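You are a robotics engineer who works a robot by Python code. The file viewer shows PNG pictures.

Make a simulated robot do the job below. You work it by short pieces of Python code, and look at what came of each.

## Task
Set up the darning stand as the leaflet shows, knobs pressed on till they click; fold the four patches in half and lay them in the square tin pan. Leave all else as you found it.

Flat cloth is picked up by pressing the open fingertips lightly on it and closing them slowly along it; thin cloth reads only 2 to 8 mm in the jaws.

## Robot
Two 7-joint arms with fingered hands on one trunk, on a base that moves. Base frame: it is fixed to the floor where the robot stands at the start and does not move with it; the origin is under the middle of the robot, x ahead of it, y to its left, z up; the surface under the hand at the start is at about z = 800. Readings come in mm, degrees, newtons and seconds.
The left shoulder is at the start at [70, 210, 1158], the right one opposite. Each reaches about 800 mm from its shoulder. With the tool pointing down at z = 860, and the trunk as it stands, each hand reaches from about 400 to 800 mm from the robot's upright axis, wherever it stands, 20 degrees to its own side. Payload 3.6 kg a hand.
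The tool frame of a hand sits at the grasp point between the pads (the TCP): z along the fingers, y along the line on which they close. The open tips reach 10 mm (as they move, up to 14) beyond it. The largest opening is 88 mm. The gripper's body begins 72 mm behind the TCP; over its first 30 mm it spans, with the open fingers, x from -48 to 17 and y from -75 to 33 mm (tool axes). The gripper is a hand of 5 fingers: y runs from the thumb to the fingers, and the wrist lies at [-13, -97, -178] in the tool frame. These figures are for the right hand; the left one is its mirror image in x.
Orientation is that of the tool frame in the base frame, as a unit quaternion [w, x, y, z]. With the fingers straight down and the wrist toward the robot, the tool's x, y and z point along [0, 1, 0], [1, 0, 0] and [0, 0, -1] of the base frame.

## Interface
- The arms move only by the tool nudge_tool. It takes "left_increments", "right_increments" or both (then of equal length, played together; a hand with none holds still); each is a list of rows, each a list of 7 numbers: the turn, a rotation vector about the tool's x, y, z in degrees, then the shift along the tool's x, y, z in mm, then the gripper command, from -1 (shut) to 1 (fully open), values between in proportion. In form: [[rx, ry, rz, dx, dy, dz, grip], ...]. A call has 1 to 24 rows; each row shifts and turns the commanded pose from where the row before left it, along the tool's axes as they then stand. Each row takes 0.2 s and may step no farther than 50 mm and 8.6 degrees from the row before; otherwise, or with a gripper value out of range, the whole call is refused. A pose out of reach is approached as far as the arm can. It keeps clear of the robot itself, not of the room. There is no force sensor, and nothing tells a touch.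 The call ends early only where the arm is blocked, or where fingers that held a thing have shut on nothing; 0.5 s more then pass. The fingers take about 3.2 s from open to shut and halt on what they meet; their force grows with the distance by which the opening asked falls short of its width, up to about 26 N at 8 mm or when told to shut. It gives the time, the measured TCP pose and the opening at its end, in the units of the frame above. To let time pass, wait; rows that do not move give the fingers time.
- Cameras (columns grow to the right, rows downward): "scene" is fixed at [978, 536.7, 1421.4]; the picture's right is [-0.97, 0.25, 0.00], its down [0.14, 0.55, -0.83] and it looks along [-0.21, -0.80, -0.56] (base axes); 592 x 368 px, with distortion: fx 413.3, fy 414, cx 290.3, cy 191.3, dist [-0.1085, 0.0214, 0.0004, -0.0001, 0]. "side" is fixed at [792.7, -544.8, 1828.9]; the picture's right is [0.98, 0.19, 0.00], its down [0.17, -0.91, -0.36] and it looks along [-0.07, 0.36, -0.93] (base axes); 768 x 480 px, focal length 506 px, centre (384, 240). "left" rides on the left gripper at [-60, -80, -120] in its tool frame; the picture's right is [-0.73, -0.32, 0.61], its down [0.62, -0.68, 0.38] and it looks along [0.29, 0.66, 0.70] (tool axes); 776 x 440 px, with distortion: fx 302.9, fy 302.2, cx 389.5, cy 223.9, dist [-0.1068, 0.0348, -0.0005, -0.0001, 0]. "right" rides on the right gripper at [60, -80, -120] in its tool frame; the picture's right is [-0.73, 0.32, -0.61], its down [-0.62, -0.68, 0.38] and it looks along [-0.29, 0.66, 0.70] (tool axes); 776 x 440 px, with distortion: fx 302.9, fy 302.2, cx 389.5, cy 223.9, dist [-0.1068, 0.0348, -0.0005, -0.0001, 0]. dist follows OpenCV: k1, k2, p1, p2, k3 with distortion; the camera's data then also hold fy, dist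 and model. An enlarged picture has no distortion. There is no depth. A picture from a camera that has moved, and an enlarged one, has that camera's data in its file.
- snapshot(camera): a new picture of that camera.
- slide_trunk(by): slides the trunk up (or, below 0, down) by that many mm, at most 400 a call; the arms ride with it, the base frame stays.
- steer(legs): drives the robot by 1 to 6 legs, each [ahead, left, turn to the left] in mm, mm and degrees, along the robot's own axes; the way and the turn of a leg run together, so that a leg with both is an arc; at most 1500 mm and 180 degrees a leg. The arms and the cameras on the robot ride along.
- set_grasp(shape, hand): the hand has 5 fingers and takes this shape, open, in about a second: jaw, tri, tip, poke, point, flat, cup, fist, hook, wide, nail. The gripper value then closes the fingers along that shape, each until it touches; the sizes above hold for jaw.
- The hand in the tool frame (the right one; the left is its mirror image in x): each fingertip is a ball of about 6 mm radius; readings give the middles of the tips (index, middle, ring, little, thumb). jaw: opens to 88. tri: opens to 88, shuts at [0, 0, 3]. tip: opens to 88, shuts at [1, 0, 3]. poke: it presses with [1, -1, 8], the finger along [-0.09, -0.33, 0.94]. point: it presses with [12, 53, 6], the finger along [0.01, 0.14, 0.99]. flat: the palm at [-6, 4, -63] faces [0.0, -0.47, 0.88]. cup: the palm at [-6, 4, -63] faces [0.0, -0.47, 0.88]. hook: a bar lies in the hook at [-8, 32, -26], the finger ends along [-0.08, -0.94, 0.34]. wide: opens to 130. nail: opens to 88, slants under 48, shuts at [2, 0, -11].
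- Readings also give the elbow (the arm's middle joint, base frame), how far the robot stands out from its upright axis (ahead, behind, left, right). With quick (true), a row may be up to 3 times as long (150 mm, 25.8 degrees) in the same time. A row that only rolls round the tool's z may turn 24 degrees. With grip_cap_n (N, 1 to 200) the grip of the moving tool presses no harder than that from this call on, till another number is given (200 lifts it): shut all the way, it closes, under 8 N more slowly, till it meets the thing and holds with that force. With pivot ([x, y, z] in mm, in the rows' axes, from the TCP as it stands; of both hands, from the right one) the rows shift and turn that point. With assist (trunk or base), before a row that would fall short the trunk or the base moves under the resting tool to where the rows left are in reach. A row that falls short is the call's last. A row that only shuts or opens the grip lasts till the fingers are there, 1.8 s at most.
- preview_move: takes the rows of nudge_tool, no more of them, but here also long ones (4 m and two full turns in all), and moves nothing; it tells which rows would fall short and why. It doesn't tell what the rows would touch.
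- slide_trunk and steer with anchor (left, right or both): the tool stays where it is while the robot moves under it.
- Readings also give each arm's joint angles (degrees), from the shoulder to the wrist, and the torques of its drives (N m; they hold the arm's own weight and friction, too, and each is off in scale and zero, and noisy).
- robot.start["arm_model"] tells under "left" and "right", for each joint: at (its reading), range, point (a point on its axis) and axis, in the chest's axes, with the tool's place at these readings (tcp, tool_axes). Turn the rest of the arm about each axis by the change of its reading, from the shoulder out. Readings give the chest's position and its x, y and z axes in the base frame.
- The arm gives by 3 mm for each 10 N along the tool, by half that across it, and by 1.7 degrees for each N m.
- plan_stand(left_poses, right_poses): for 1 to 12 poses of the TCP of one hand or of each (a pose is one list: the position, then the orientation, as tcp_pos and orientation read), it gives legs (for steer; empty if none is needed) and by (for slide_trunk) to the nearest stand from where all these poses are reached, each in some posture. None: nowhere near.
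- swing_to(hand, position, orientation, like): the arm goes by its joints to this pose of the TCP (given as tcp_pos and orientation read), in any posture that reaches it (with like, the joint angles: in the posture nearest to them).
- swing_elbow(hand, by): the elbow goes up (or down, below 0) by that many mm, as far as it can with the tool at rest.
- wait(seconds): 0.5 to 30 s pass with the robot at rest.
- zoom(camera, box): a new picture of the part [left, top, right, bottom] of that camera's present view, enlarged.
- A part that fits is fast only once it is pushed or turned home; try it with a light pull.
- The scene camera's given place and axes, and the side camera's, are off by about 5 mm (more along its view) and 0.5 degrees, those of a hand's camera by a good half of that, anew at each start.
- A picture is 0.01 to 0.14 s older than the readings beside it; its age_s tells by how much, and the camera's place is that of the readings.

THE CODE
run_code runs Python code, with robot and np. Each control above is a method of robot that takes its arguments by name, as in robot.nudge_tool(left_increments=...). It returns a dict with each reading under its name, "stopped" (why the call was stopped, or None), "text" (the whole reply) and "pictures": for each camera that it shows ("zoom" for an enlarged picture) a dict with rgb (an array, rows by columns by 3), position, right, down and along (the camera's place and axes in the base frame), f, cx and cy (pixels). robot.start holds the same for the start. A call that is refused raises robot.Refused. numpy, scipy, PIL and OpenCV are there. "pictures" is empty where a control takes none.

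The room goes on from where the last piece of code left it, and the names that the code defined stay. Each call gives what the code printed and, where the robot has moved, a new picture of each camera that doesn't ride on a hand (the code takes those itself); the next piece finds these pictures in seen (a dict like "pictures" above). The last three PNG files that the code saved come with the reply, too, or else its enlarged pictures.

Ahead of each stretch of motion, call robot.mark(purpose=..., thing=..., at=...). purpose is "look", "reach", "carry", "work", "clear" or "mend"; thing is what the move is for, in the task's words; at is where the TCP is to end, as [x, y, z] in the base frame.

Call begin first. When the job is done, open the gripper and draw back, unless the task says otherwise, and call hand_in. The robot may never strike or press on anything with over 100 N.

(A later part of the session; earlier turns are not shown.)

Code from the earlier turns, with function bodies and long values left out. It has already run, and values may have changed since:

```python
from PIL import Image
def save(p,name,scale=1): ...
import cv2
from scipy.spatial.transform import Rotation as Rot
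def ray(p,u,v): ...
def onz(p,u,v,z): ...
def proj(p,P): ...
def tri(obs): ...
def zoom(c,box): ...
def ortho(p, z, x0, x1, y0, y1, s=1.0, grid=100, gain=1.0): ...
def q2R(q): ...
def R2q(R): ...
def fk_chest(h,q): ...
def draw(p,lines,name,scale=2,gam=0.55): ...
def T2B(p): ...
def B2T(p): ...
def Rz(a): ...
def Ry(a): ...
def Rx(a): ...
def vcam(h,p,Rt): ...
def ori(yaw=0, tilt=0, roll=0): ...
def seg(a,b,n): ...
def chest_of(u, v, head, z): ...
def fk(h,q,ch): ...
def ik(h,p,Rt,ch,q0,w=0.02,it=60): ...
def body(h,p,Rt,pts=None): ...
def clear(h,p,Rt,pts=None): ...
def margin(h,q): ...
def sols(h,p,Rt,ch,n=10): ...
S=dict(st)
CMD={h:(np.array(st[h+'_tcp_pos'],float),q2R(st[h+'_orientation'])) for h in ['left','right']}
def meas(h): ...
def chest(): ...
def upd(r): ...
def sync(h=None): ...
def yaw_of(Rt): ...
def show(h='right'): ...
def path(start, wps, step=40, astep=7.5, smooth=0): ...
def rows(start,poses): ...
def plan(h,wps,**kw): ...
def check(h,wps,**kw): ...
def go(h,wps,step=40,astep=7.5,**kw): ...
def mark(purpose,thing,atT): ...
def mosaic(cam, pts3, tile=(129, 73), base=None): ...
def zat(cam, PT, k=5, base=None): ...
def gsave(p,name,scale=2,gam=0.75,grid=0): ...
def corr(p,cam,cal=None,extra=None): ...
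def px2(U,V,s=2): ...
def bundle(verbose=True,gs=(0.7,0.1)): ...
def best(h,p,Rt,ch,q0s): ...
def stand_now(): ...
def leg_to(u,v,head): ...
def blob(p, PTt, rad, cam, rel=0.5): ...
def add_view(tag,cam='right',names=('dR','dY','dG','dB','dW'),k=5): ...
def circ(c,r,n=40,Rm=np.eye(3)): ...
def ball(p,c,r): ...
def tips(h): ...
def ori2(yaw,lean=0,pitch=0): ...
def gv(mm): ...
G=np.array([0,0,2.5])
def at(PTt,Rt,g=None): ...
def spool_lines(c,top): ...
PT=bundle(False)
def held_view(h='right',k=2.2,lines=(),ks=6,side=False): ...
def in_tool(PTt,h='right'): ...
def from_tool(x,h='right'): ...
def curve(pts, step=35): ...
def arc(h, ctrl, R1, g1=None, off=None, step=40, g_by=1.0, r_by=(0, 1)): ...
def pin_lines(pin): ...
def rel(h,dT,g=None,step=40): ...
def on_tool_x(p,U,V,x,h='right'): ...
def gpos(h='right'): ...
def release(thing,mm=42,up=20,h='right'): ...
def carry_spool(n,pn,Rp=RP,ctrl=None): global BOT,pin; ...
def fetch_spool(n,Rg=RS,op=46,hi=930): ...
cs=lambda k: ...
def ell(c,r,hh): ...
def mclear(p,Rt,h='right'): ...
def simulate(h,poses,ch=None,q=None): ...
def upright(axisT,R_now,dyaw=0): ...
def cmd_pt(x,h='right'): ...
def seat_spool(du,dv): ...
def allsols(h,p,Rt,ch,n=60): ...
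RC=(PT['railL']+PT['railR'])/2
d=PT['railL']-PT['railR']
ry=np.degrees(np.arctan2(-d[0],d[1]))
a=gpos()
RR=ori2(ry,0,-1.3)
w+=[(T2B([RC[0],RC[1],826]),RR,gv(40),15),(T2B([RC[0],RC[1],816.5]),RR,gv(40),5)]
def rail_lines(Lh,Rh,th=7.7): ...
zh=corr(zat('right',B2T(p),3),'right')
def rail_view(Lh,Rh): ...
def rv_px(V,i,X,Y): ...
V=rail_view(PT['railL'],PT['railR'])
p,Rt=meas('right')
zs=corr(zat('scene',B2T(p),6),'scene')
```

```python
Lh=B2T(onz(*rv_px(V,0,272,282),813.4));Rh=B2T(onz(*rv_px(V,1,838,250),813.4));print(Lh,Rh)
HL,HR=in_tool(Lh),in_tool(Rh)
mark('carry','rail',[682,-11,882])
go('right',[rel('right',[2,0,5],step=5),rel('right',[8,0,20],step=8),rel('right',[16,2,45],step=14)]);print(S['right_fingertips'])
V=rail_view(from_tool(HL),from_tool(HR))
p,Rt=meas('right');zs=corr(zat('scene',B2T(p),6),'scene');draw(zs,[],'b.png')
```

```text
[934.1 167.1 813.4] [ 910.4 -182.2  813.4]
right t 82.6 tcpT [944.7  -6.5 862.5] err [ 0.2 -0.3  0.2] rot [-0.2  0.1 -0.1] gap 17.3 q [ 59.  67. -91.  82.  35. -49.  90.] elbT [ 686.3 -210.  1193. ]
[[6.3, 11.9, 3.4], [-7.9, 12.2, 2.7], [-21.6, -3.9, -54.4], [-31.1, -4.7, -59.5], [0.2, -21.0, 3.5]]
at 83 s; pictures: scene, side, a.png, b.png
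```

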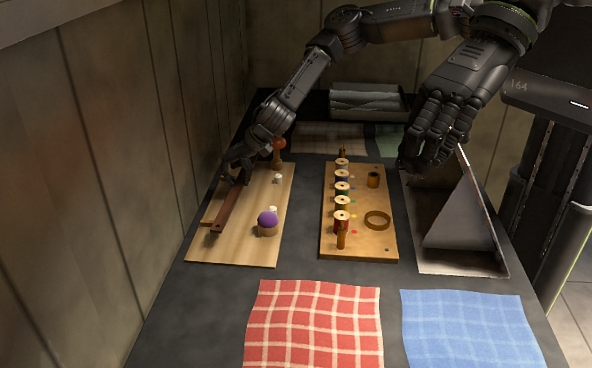

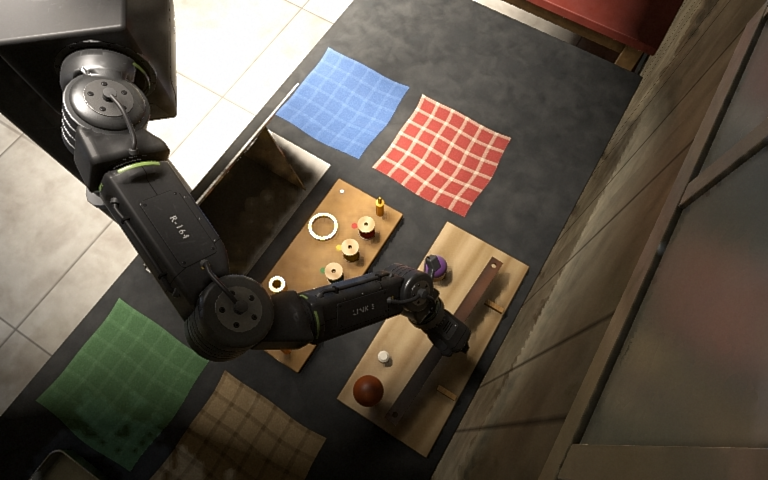

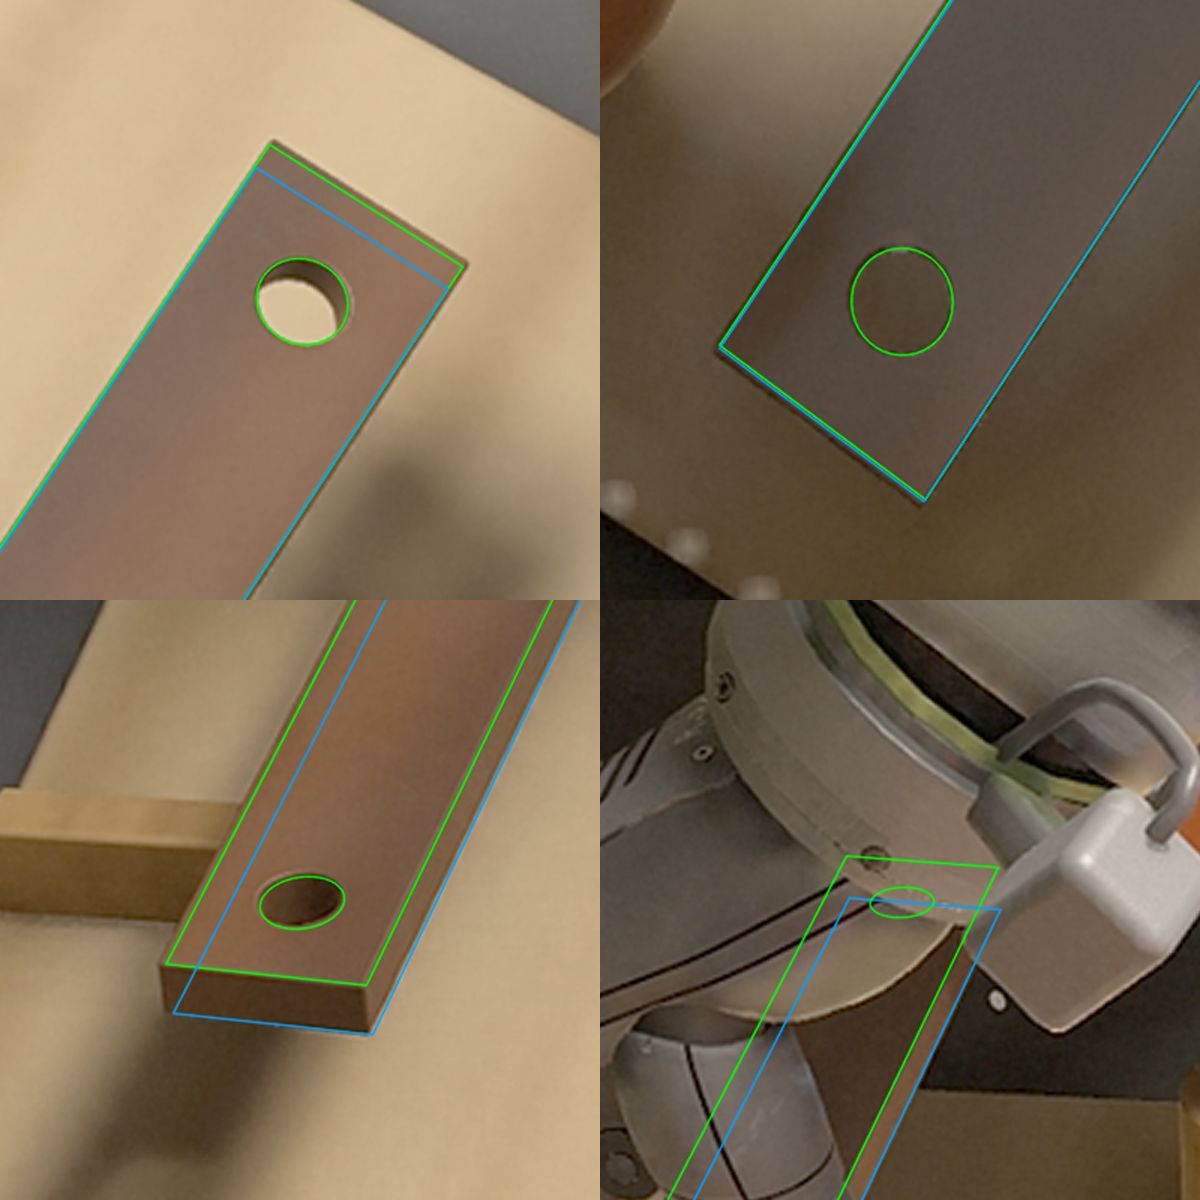

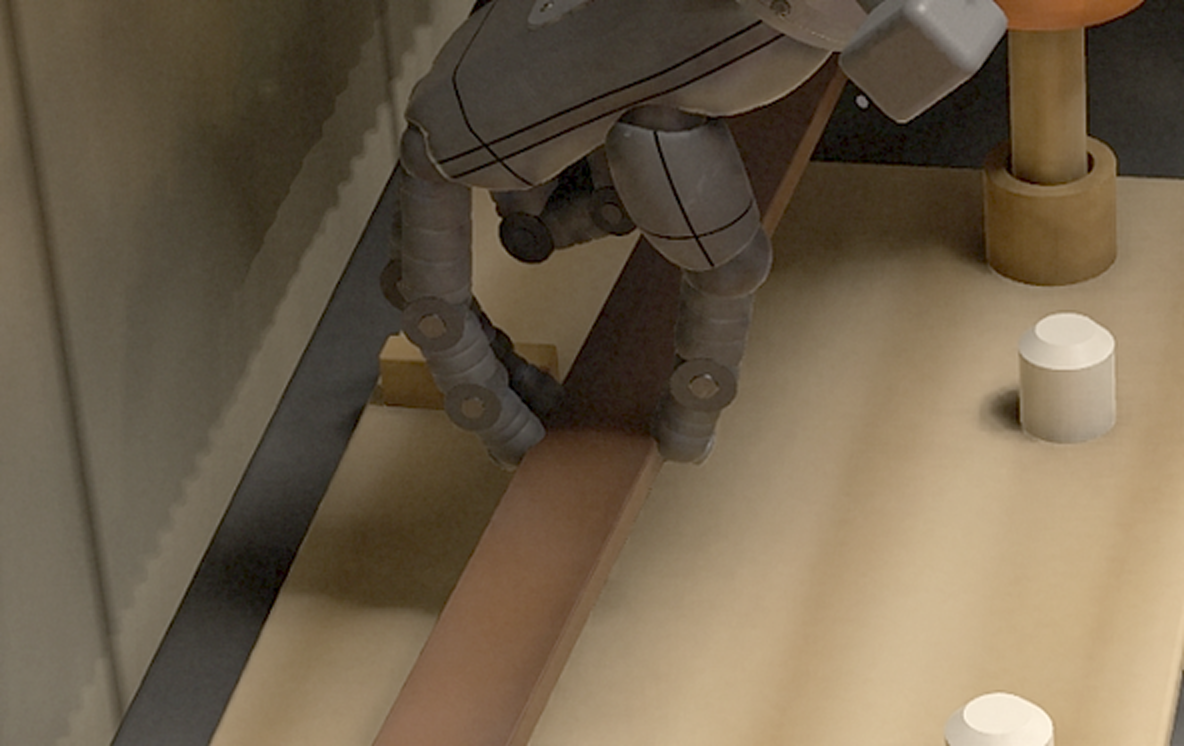

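```python
go('right',[rel('right',[0,6,60],step=20),rel('right',[-4,10,85],step=14)])
u0,v0,h0=stand_now()
r=upd(robot.steer(legs=[leg_to(162,68,h0)]));print(stand_now())
r=upd(robot.wait(seconds=0.5));sync();show('right')
def rail_pose(Lh,Rh,zt):
    # tool pose that puts the holes (top face) at Lh, Rh, height zt, keeping the roll
    p,Rt=CMD['right'];d=Rt@(HL-HR);d/=np.linalg.norm(d);e=T2B(np.r_[Lh[:2]-Rh[:2],0]);e/=np.linalg.norm(e)
    c=np.cross(d,e);Rn=Rot.from_rotvec(c).as_matrix()@Rt;m=(HL+HR)/2
    return T2B(np.r_[(Lh[:2]+Rh[:2])/2,zt])-Rn@m,Rn
pH,RH=rail_pose(PT['postL'],PT['postR'],888.8+4+8);print(B2T(pH),yaw_of(RH))
a=B2T(CMD['right'][0]);e=B2T(pH)
w=arc('right',[[780,20,a[2]+4],[e[0],e[1],a[2]],e],RH,step=26)
print([B2T(x[0]).round().tolist() for x in w]);check('right',w)
```

```text
right t 85.1 tcpT [940.5   3.5 948.3] err [ 0.1 -0.3  1. ] rot [-0.2  0.1 -0.1] gap 16.6 q [ 70.  73. -90.  93.  42. -60.  83.] elbT [ 682.8 -231.6 1227. ]
(np.float64(163.98637897417498), np.float64(71.81307339849944), np.float64(40.900000000000006))
right t 87.6 tcpT [881.2  49.1 948.1] err [0. 0. 0.] rot [0. 0. 0.] gap 15.8 q [ 70.  73. -90.  93.  42. -60.  83.] elbT [ 623.6 -185.7 1227. ]
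[687.8 -11.4 905.7] 0.33828687612038966
[[871.0, 46.0, 948.0], [857.0, 42.0, 949.0], [839.0, 37.0, 949.0], [819.0, 31.0, 949.0], [798.0, 24.0, 949.0], [776.0, 17.0, 948.0], [754.0, 10.0, 945.0], [733.0, 4.0, 942.0], [714.0, -3.0, 936.0], [699.0, -8.0, 927.0], [690.0, -11.0, 916.0], [688.0, -11.0, 906.0]]
12 rows {'clear': 64, 'margin': 11, 'err': np.float64(0.0), 'q': array([  57.,   91., -102.,  132.,   14.,  -66.,  112.]), 'elbow': array([ 569., -263., 1250.]), 'mush': 139}
every row is in reach
at 88 s; pictures: scene, side
```

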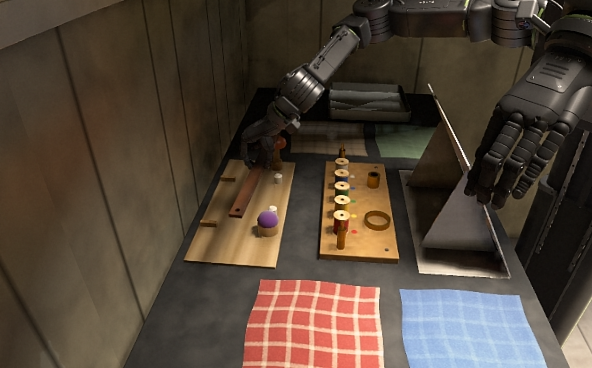

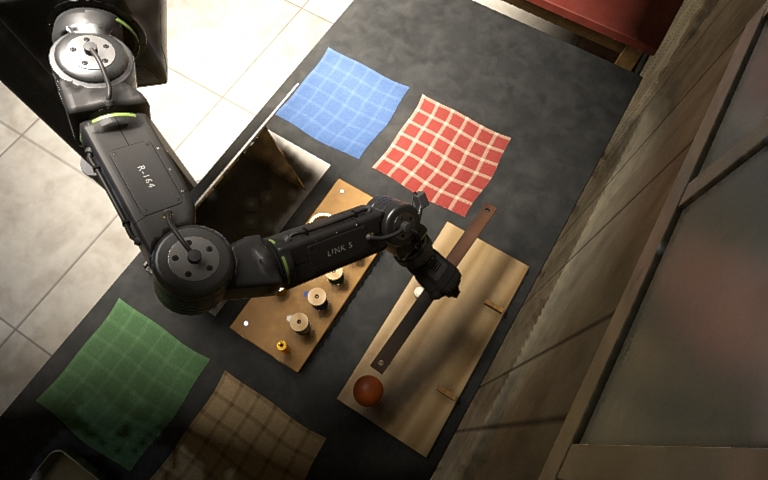

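```python
print(S['right_fingertips'])
V=rail_view(from_tool(HL),from_tool(HR))
p,Rt=meas('right');zs=corr(zat('scene',B2T(p),6),'scene');draw(zs,[],'b.png')
zh=corr(zat('right',B2T(p),3),'right');draw(zh,rail_lines(from_tool(HL),from_tool(HR)),'c.png')
```

```text
[[6.3, 11.9, 3.4], [-7.2, 11.2, 4.3], [-21.6, -3.9, -54.4], [-31.1, -4.7, -59.5], [-0.1, -21.1, 3.1]]
at 88 s; pictures: a.png, b.png, c.png
```

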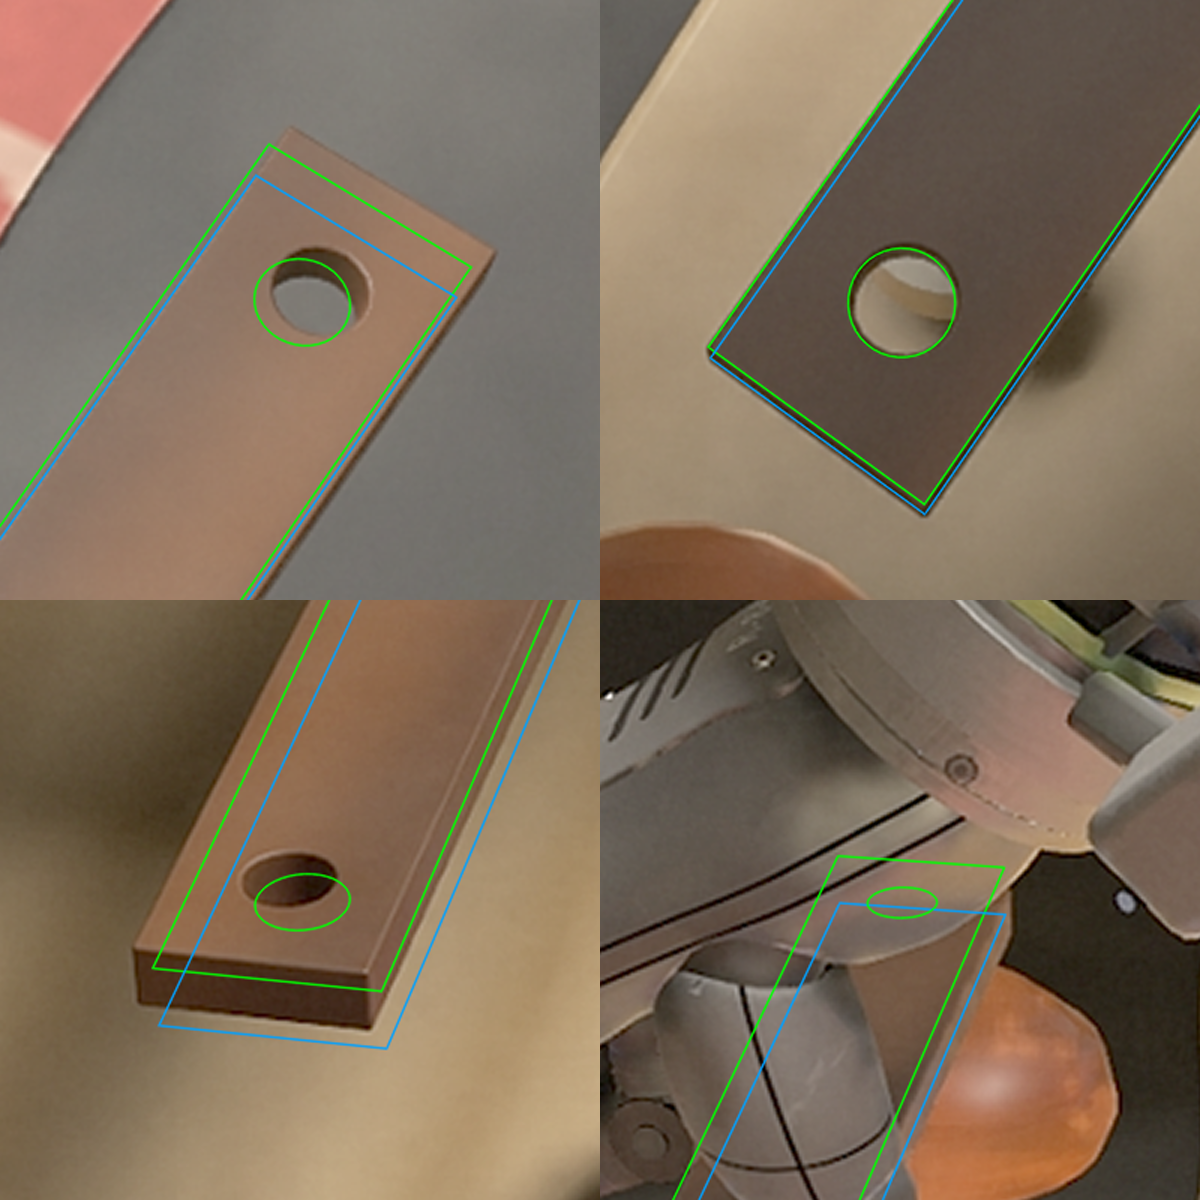

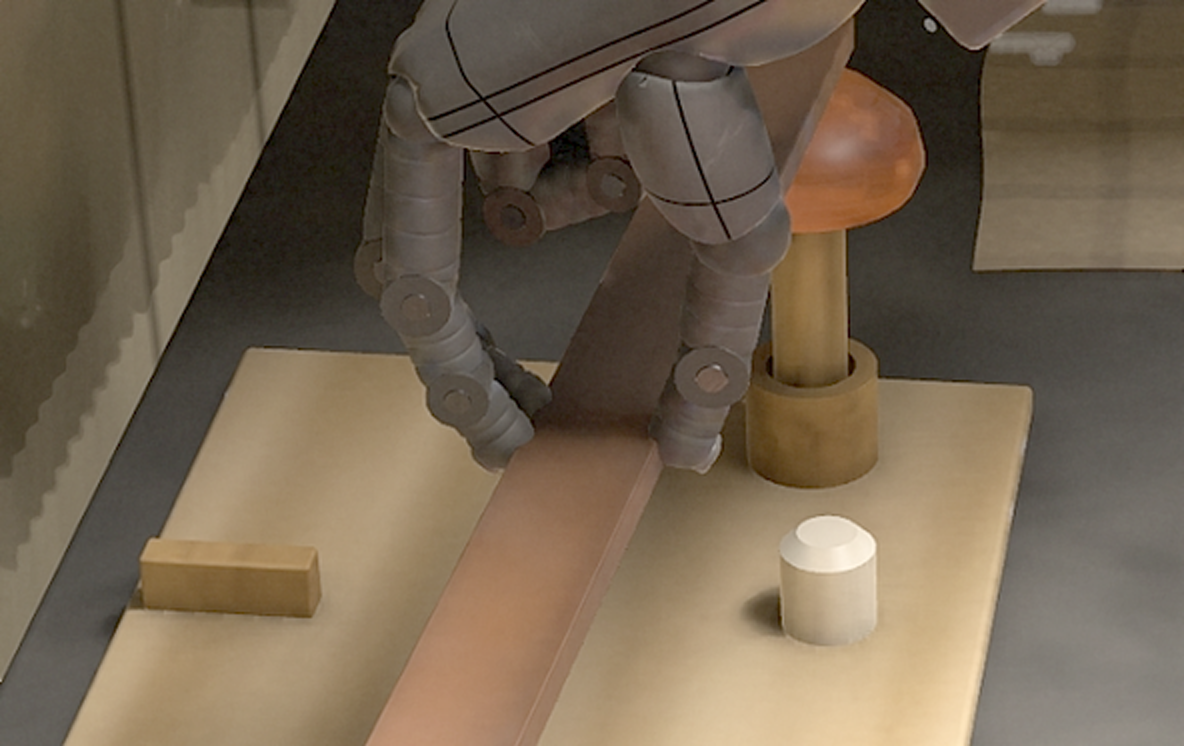

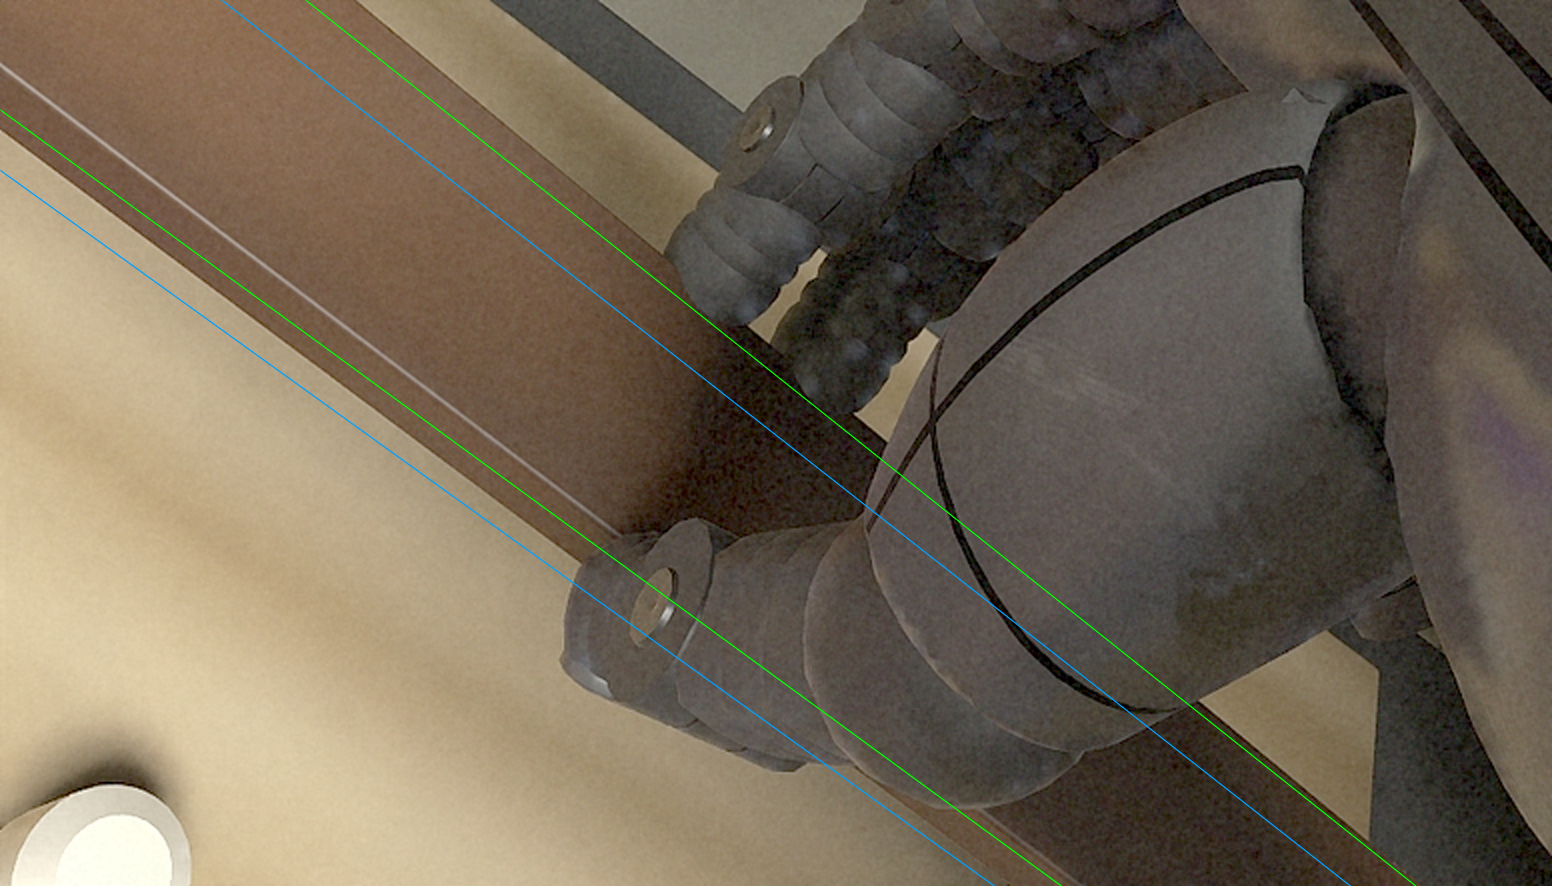

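```python
X,e=tri([rv_px(V,0,321,291),rv_px(V,2,289,879)]);Lh=B2T(X);oL,oR=from_tool(HL),from_tool(HR);print(Lh-oL,e)
Rh=B2T(onz(*rv_px(V,1,903,299),oR[2]-(Lh[2]-oL[2])));print(Rh-oR,np.linalg.norm(Lh-Rh))
HL,HR=in_tool(Lh),in_tool(Rh)
pH,RH=rail_pose(PT['postL'],PT['postR'],888.8+5+8);e=B2T(pH);a=B2T(CMD['right'][0])
w=arc('right',[[780,20,a[2]+4],[e[0],e[1],a[2]],e],RH,step=30)
check('right',w);go('right',w,grip_cap_n=9);print(S['right_fingertips'])
V=rail_view(from_tool(HL),from_tool(HR));print(from_tool(HL)-PT['postL'],from_tool(HR)-PT['postR'])
p,Rt=meas('right');zs=corr(zat('scene',B2T(p),6),'scene');draw(zs,[],'b.png')
```

```text
[1.2 0.5 3.3] [0.1, 0.1]
[-0.3  0.7 -3.3] 350.09412528694077
10 rows {'clear': 63, 'margin': 11, 'err': np.float64(0.0), 'q': array([  57.,   91., -102.,  132.,   15.,  -67.,  111.]), 'elbow': array([ 570., -262., 1249.]), 'mush': 139}
every row is in reach
right t 90.1 tcpT [687.  -11.5 906.6] err [-0.4  0.4 -0.1] rot [ 0.  -0.1 -0.2] gap 16.9 q [ 54.  91. -98. 132.  14. -68. 112.] elbT [ 568.2 -262.3 1250. ]
[[7.3, 13.0, 4.5], [-7.2, 11.2, 4.3], [-21.6, -3.9, -54.4], [-31.1, -4.7, -59.5], [-0.1, -21.1, 3.1]]
[ 0.1  0.4 12.9] [-0.9  0.4 12.8]
at 90 s; pictures: scene, side, a.png, b.png
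```

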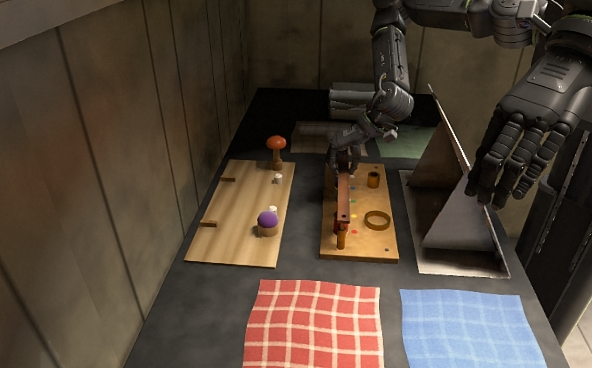

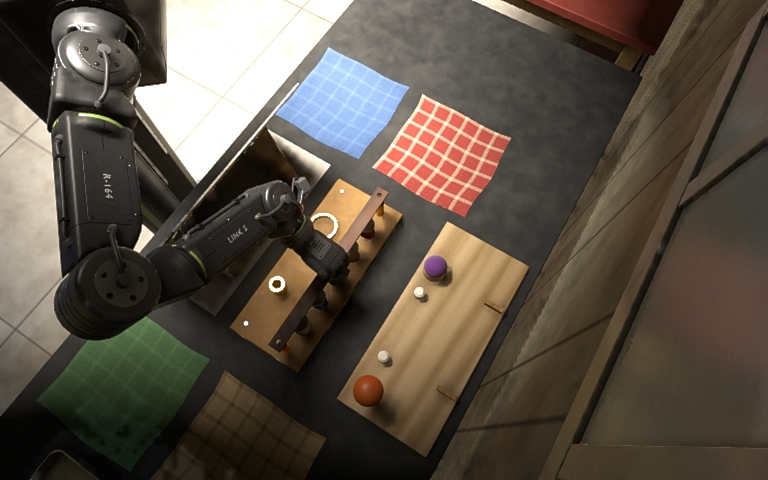

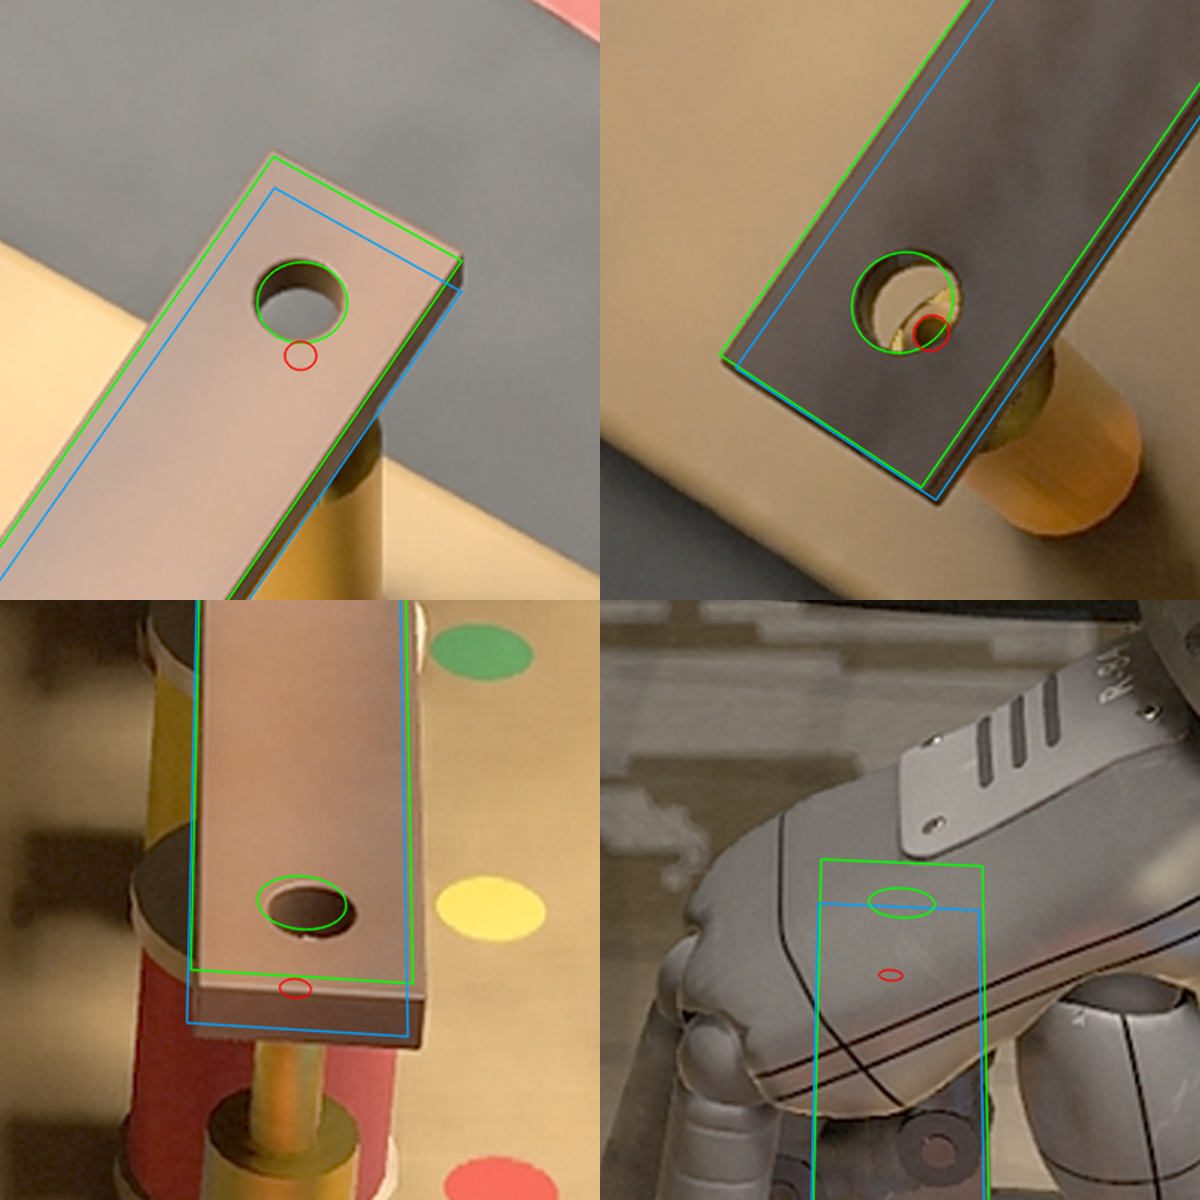

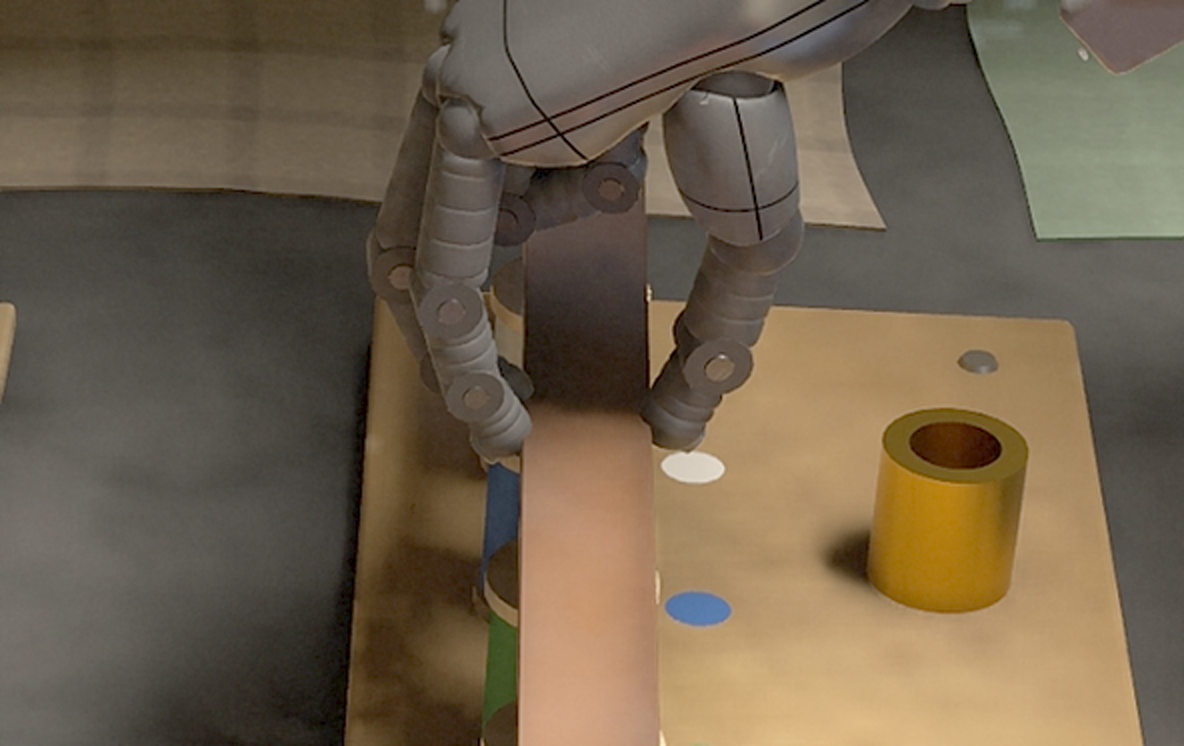

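```python
X,e=tri([rv_px(V,0,299,298),rv_px(V,2,310,911)]);Lh=B2T(X);oL,oR=from_tool(HL),from_tool(HR);print(Lh-oL,e,Lh-PT['postL'])
Rh=B2T(onz(*rv_px(V,1,908,302),oR[2]-(Lh[2]-oL[2])));print(Rh-oR,np.linalg.norm(Lh-Rh),Rh-PT['postR'])
# holes in the commanded frame, so that the standing error of the arm is kept in
cp,cR=CMD['right'];HLc,HRc=cR.T@(T2B(Lh)-cp),cR.T@(T2B(Rh)-cp);HLm,HRm=in_tool(Lh),in_tool(Rh)
HL,HR=HLc,HRc
w=[(*rail_pose(PT['postL'],PT['postR'],z),-1,s) for z,s in [(899.5,3),(888,3.5),(877.2,4)]]
HL,HR=HLm,HRm
go('right',w);print(S['right_fingertips'])
print(from_tool(HL)-PT['postL'],from_tool(HR)-PT['postR'])
V=rail_view(from_tool(HL),from_tool(HR))
```

```text
[-0.9  0.6 -0.8] [0.1, 0.1] [-0.8  1.  12.1]
[0.7 0.3 0.8] 350.4070826214906 [-0.1  0.7 13.6]
right t 92.0 tcpT [687.3 -12.6 883. ] err [-0.6  0.2  0.7] rot [-0.2 -0.1 -0. ] gap 18.0 q [  51.   88. -100.  129.   11.  -66.  115.] elbT [ 575.8 -254.1 1239. ]
[[6.9, 11.9, 3.0], [-7.2, 11.2, 4.3], [-21.6, -3.9, -54.4], [-31.1, -4.7, -59.5], [0.3, -20.8, 1.8]]
[ -0.5  -0.  -11.5] [  0.2  -0.4 -10. ]
at 92 s; pictures: scene, side, a.png
```

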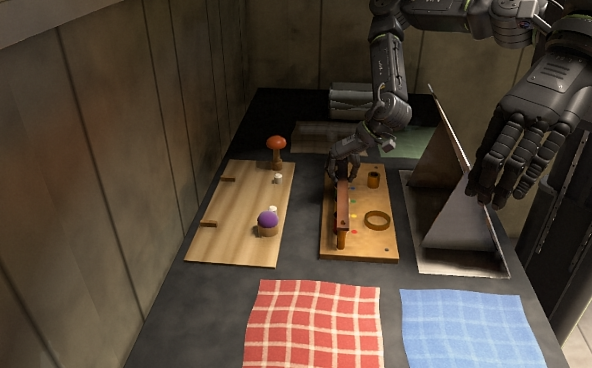

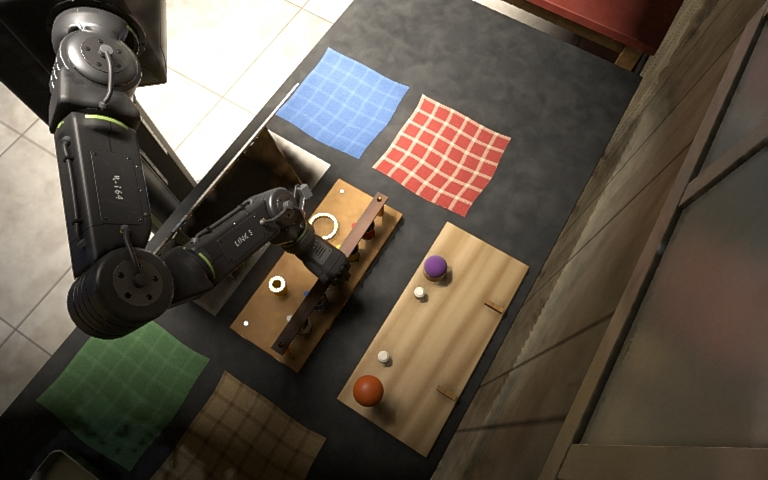

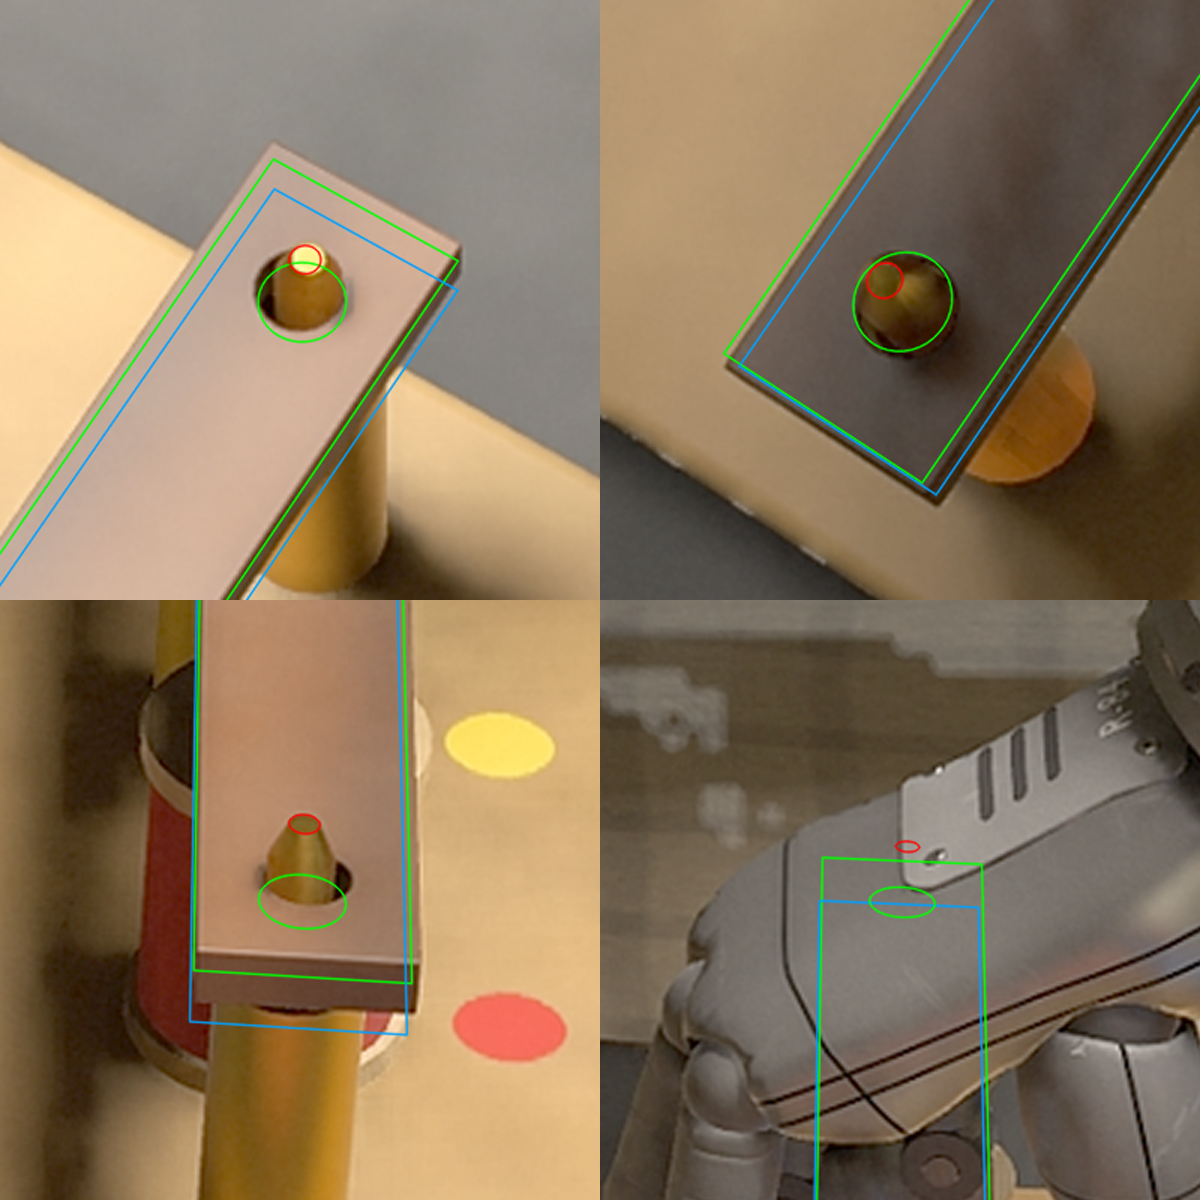

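```python
go('right',[rel('right',[0,0,-1.8])])
release('rail',34)
RK=ori2(15,0,-1.3);k=PT['knobL'];a=gpos()
w=arc('right',[[a[0],a[1],935],[a[0]+20,a[1]+5,935],[k[0],k[1],925],[k[0],k[1],900],[k[0],k[1],845]],RK,gv(36),off=G,r_by=(0.15,0.85),step=32)
w+=[(at([k[0],k[1],830],RK),RK,gv(36),15),(at([k[0],k[1],819],RK),RK,gv(36),7)]
print([B2T(x[0]).round().tolist() for x in w]);check('right',w)
mark('reach','knob',B2T(w[-1][0]));go('right',w)
def knob_lines(c,zb):
    return [circ(T2B([c[0],c[1],zb]),11.2),circ(T2B([c[0],c[1],zb+19.8]),11.2),circ(T2B([c[0],c[1],zb+23.8]),7.2)]
zh,zs=held_view(k=3,lines=knob_lines(k,k[2]-23.8))
V=rail_view([*PT['postL'][:2],875.6],[*PT['postR'][:2],875.6]);import os;os.replace('a.png','c.png');draw(zs,knob_lines(k,k[2]-23.8),'a.png')
```

```text
right t 92.8 tcpT [687.4 -11.8 880.8] err [-0.4  1.   0.3] rot [-0.2 -0.1 -0. ] gap 18.4 q [  51.   88. -100.  129.   11.  -66.  115.] elbT [ 576.3 -252.8 1238. ]
right t 94.5 tcpT [686.9 -12.  881. ] err [-0.9  0.9  0.5] rot [-0.2 -0.1 -0. ] gap 33.1 q [  51.   88. -100.  129.   11.  -66.  115.] elbT [ 576.3 -252.8 1238. ]
[[688.0, -13.0, 894.0], [694.0, -11.0, 911.0], [712.0, -4.0, 923.0], [736.0, 5.0, 927.0], [762.0, 16.0, 926.0], [788.0, 26.0, 921.0], [813.0, 36.0, 913.0], [833.0, 45.0, 899.0], [845.0, 49.0, 879.0], [847.0, 51.0, 861.0], [847.0, 51.0, 847.0], [847.0, 51.0, 832.0], [847.0, 51.0, 821.0]]
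14 rows {'clear': 62, 'margin': 13, 'err': np.float64(0.0), 'q': array([ 54.,  68., -93.,  83.,  27., -35.,  85.]), 'elbow': array([ 620., -172., 1181.]), 'mush': 139}
every row is in reach
right t 97.8 tcpT [846.7  51.1 821.2] err [-0.6  0.5 -0.3] rot [-0.1  0.2 -0. ] gap 33.8 q [ 55.  68. -96.  84.  26. -35.  87.] elbT [ 620.5 -171.9 1185. ]
at 98 s; pictures: scene, side, b.png, c.png, a.png
```

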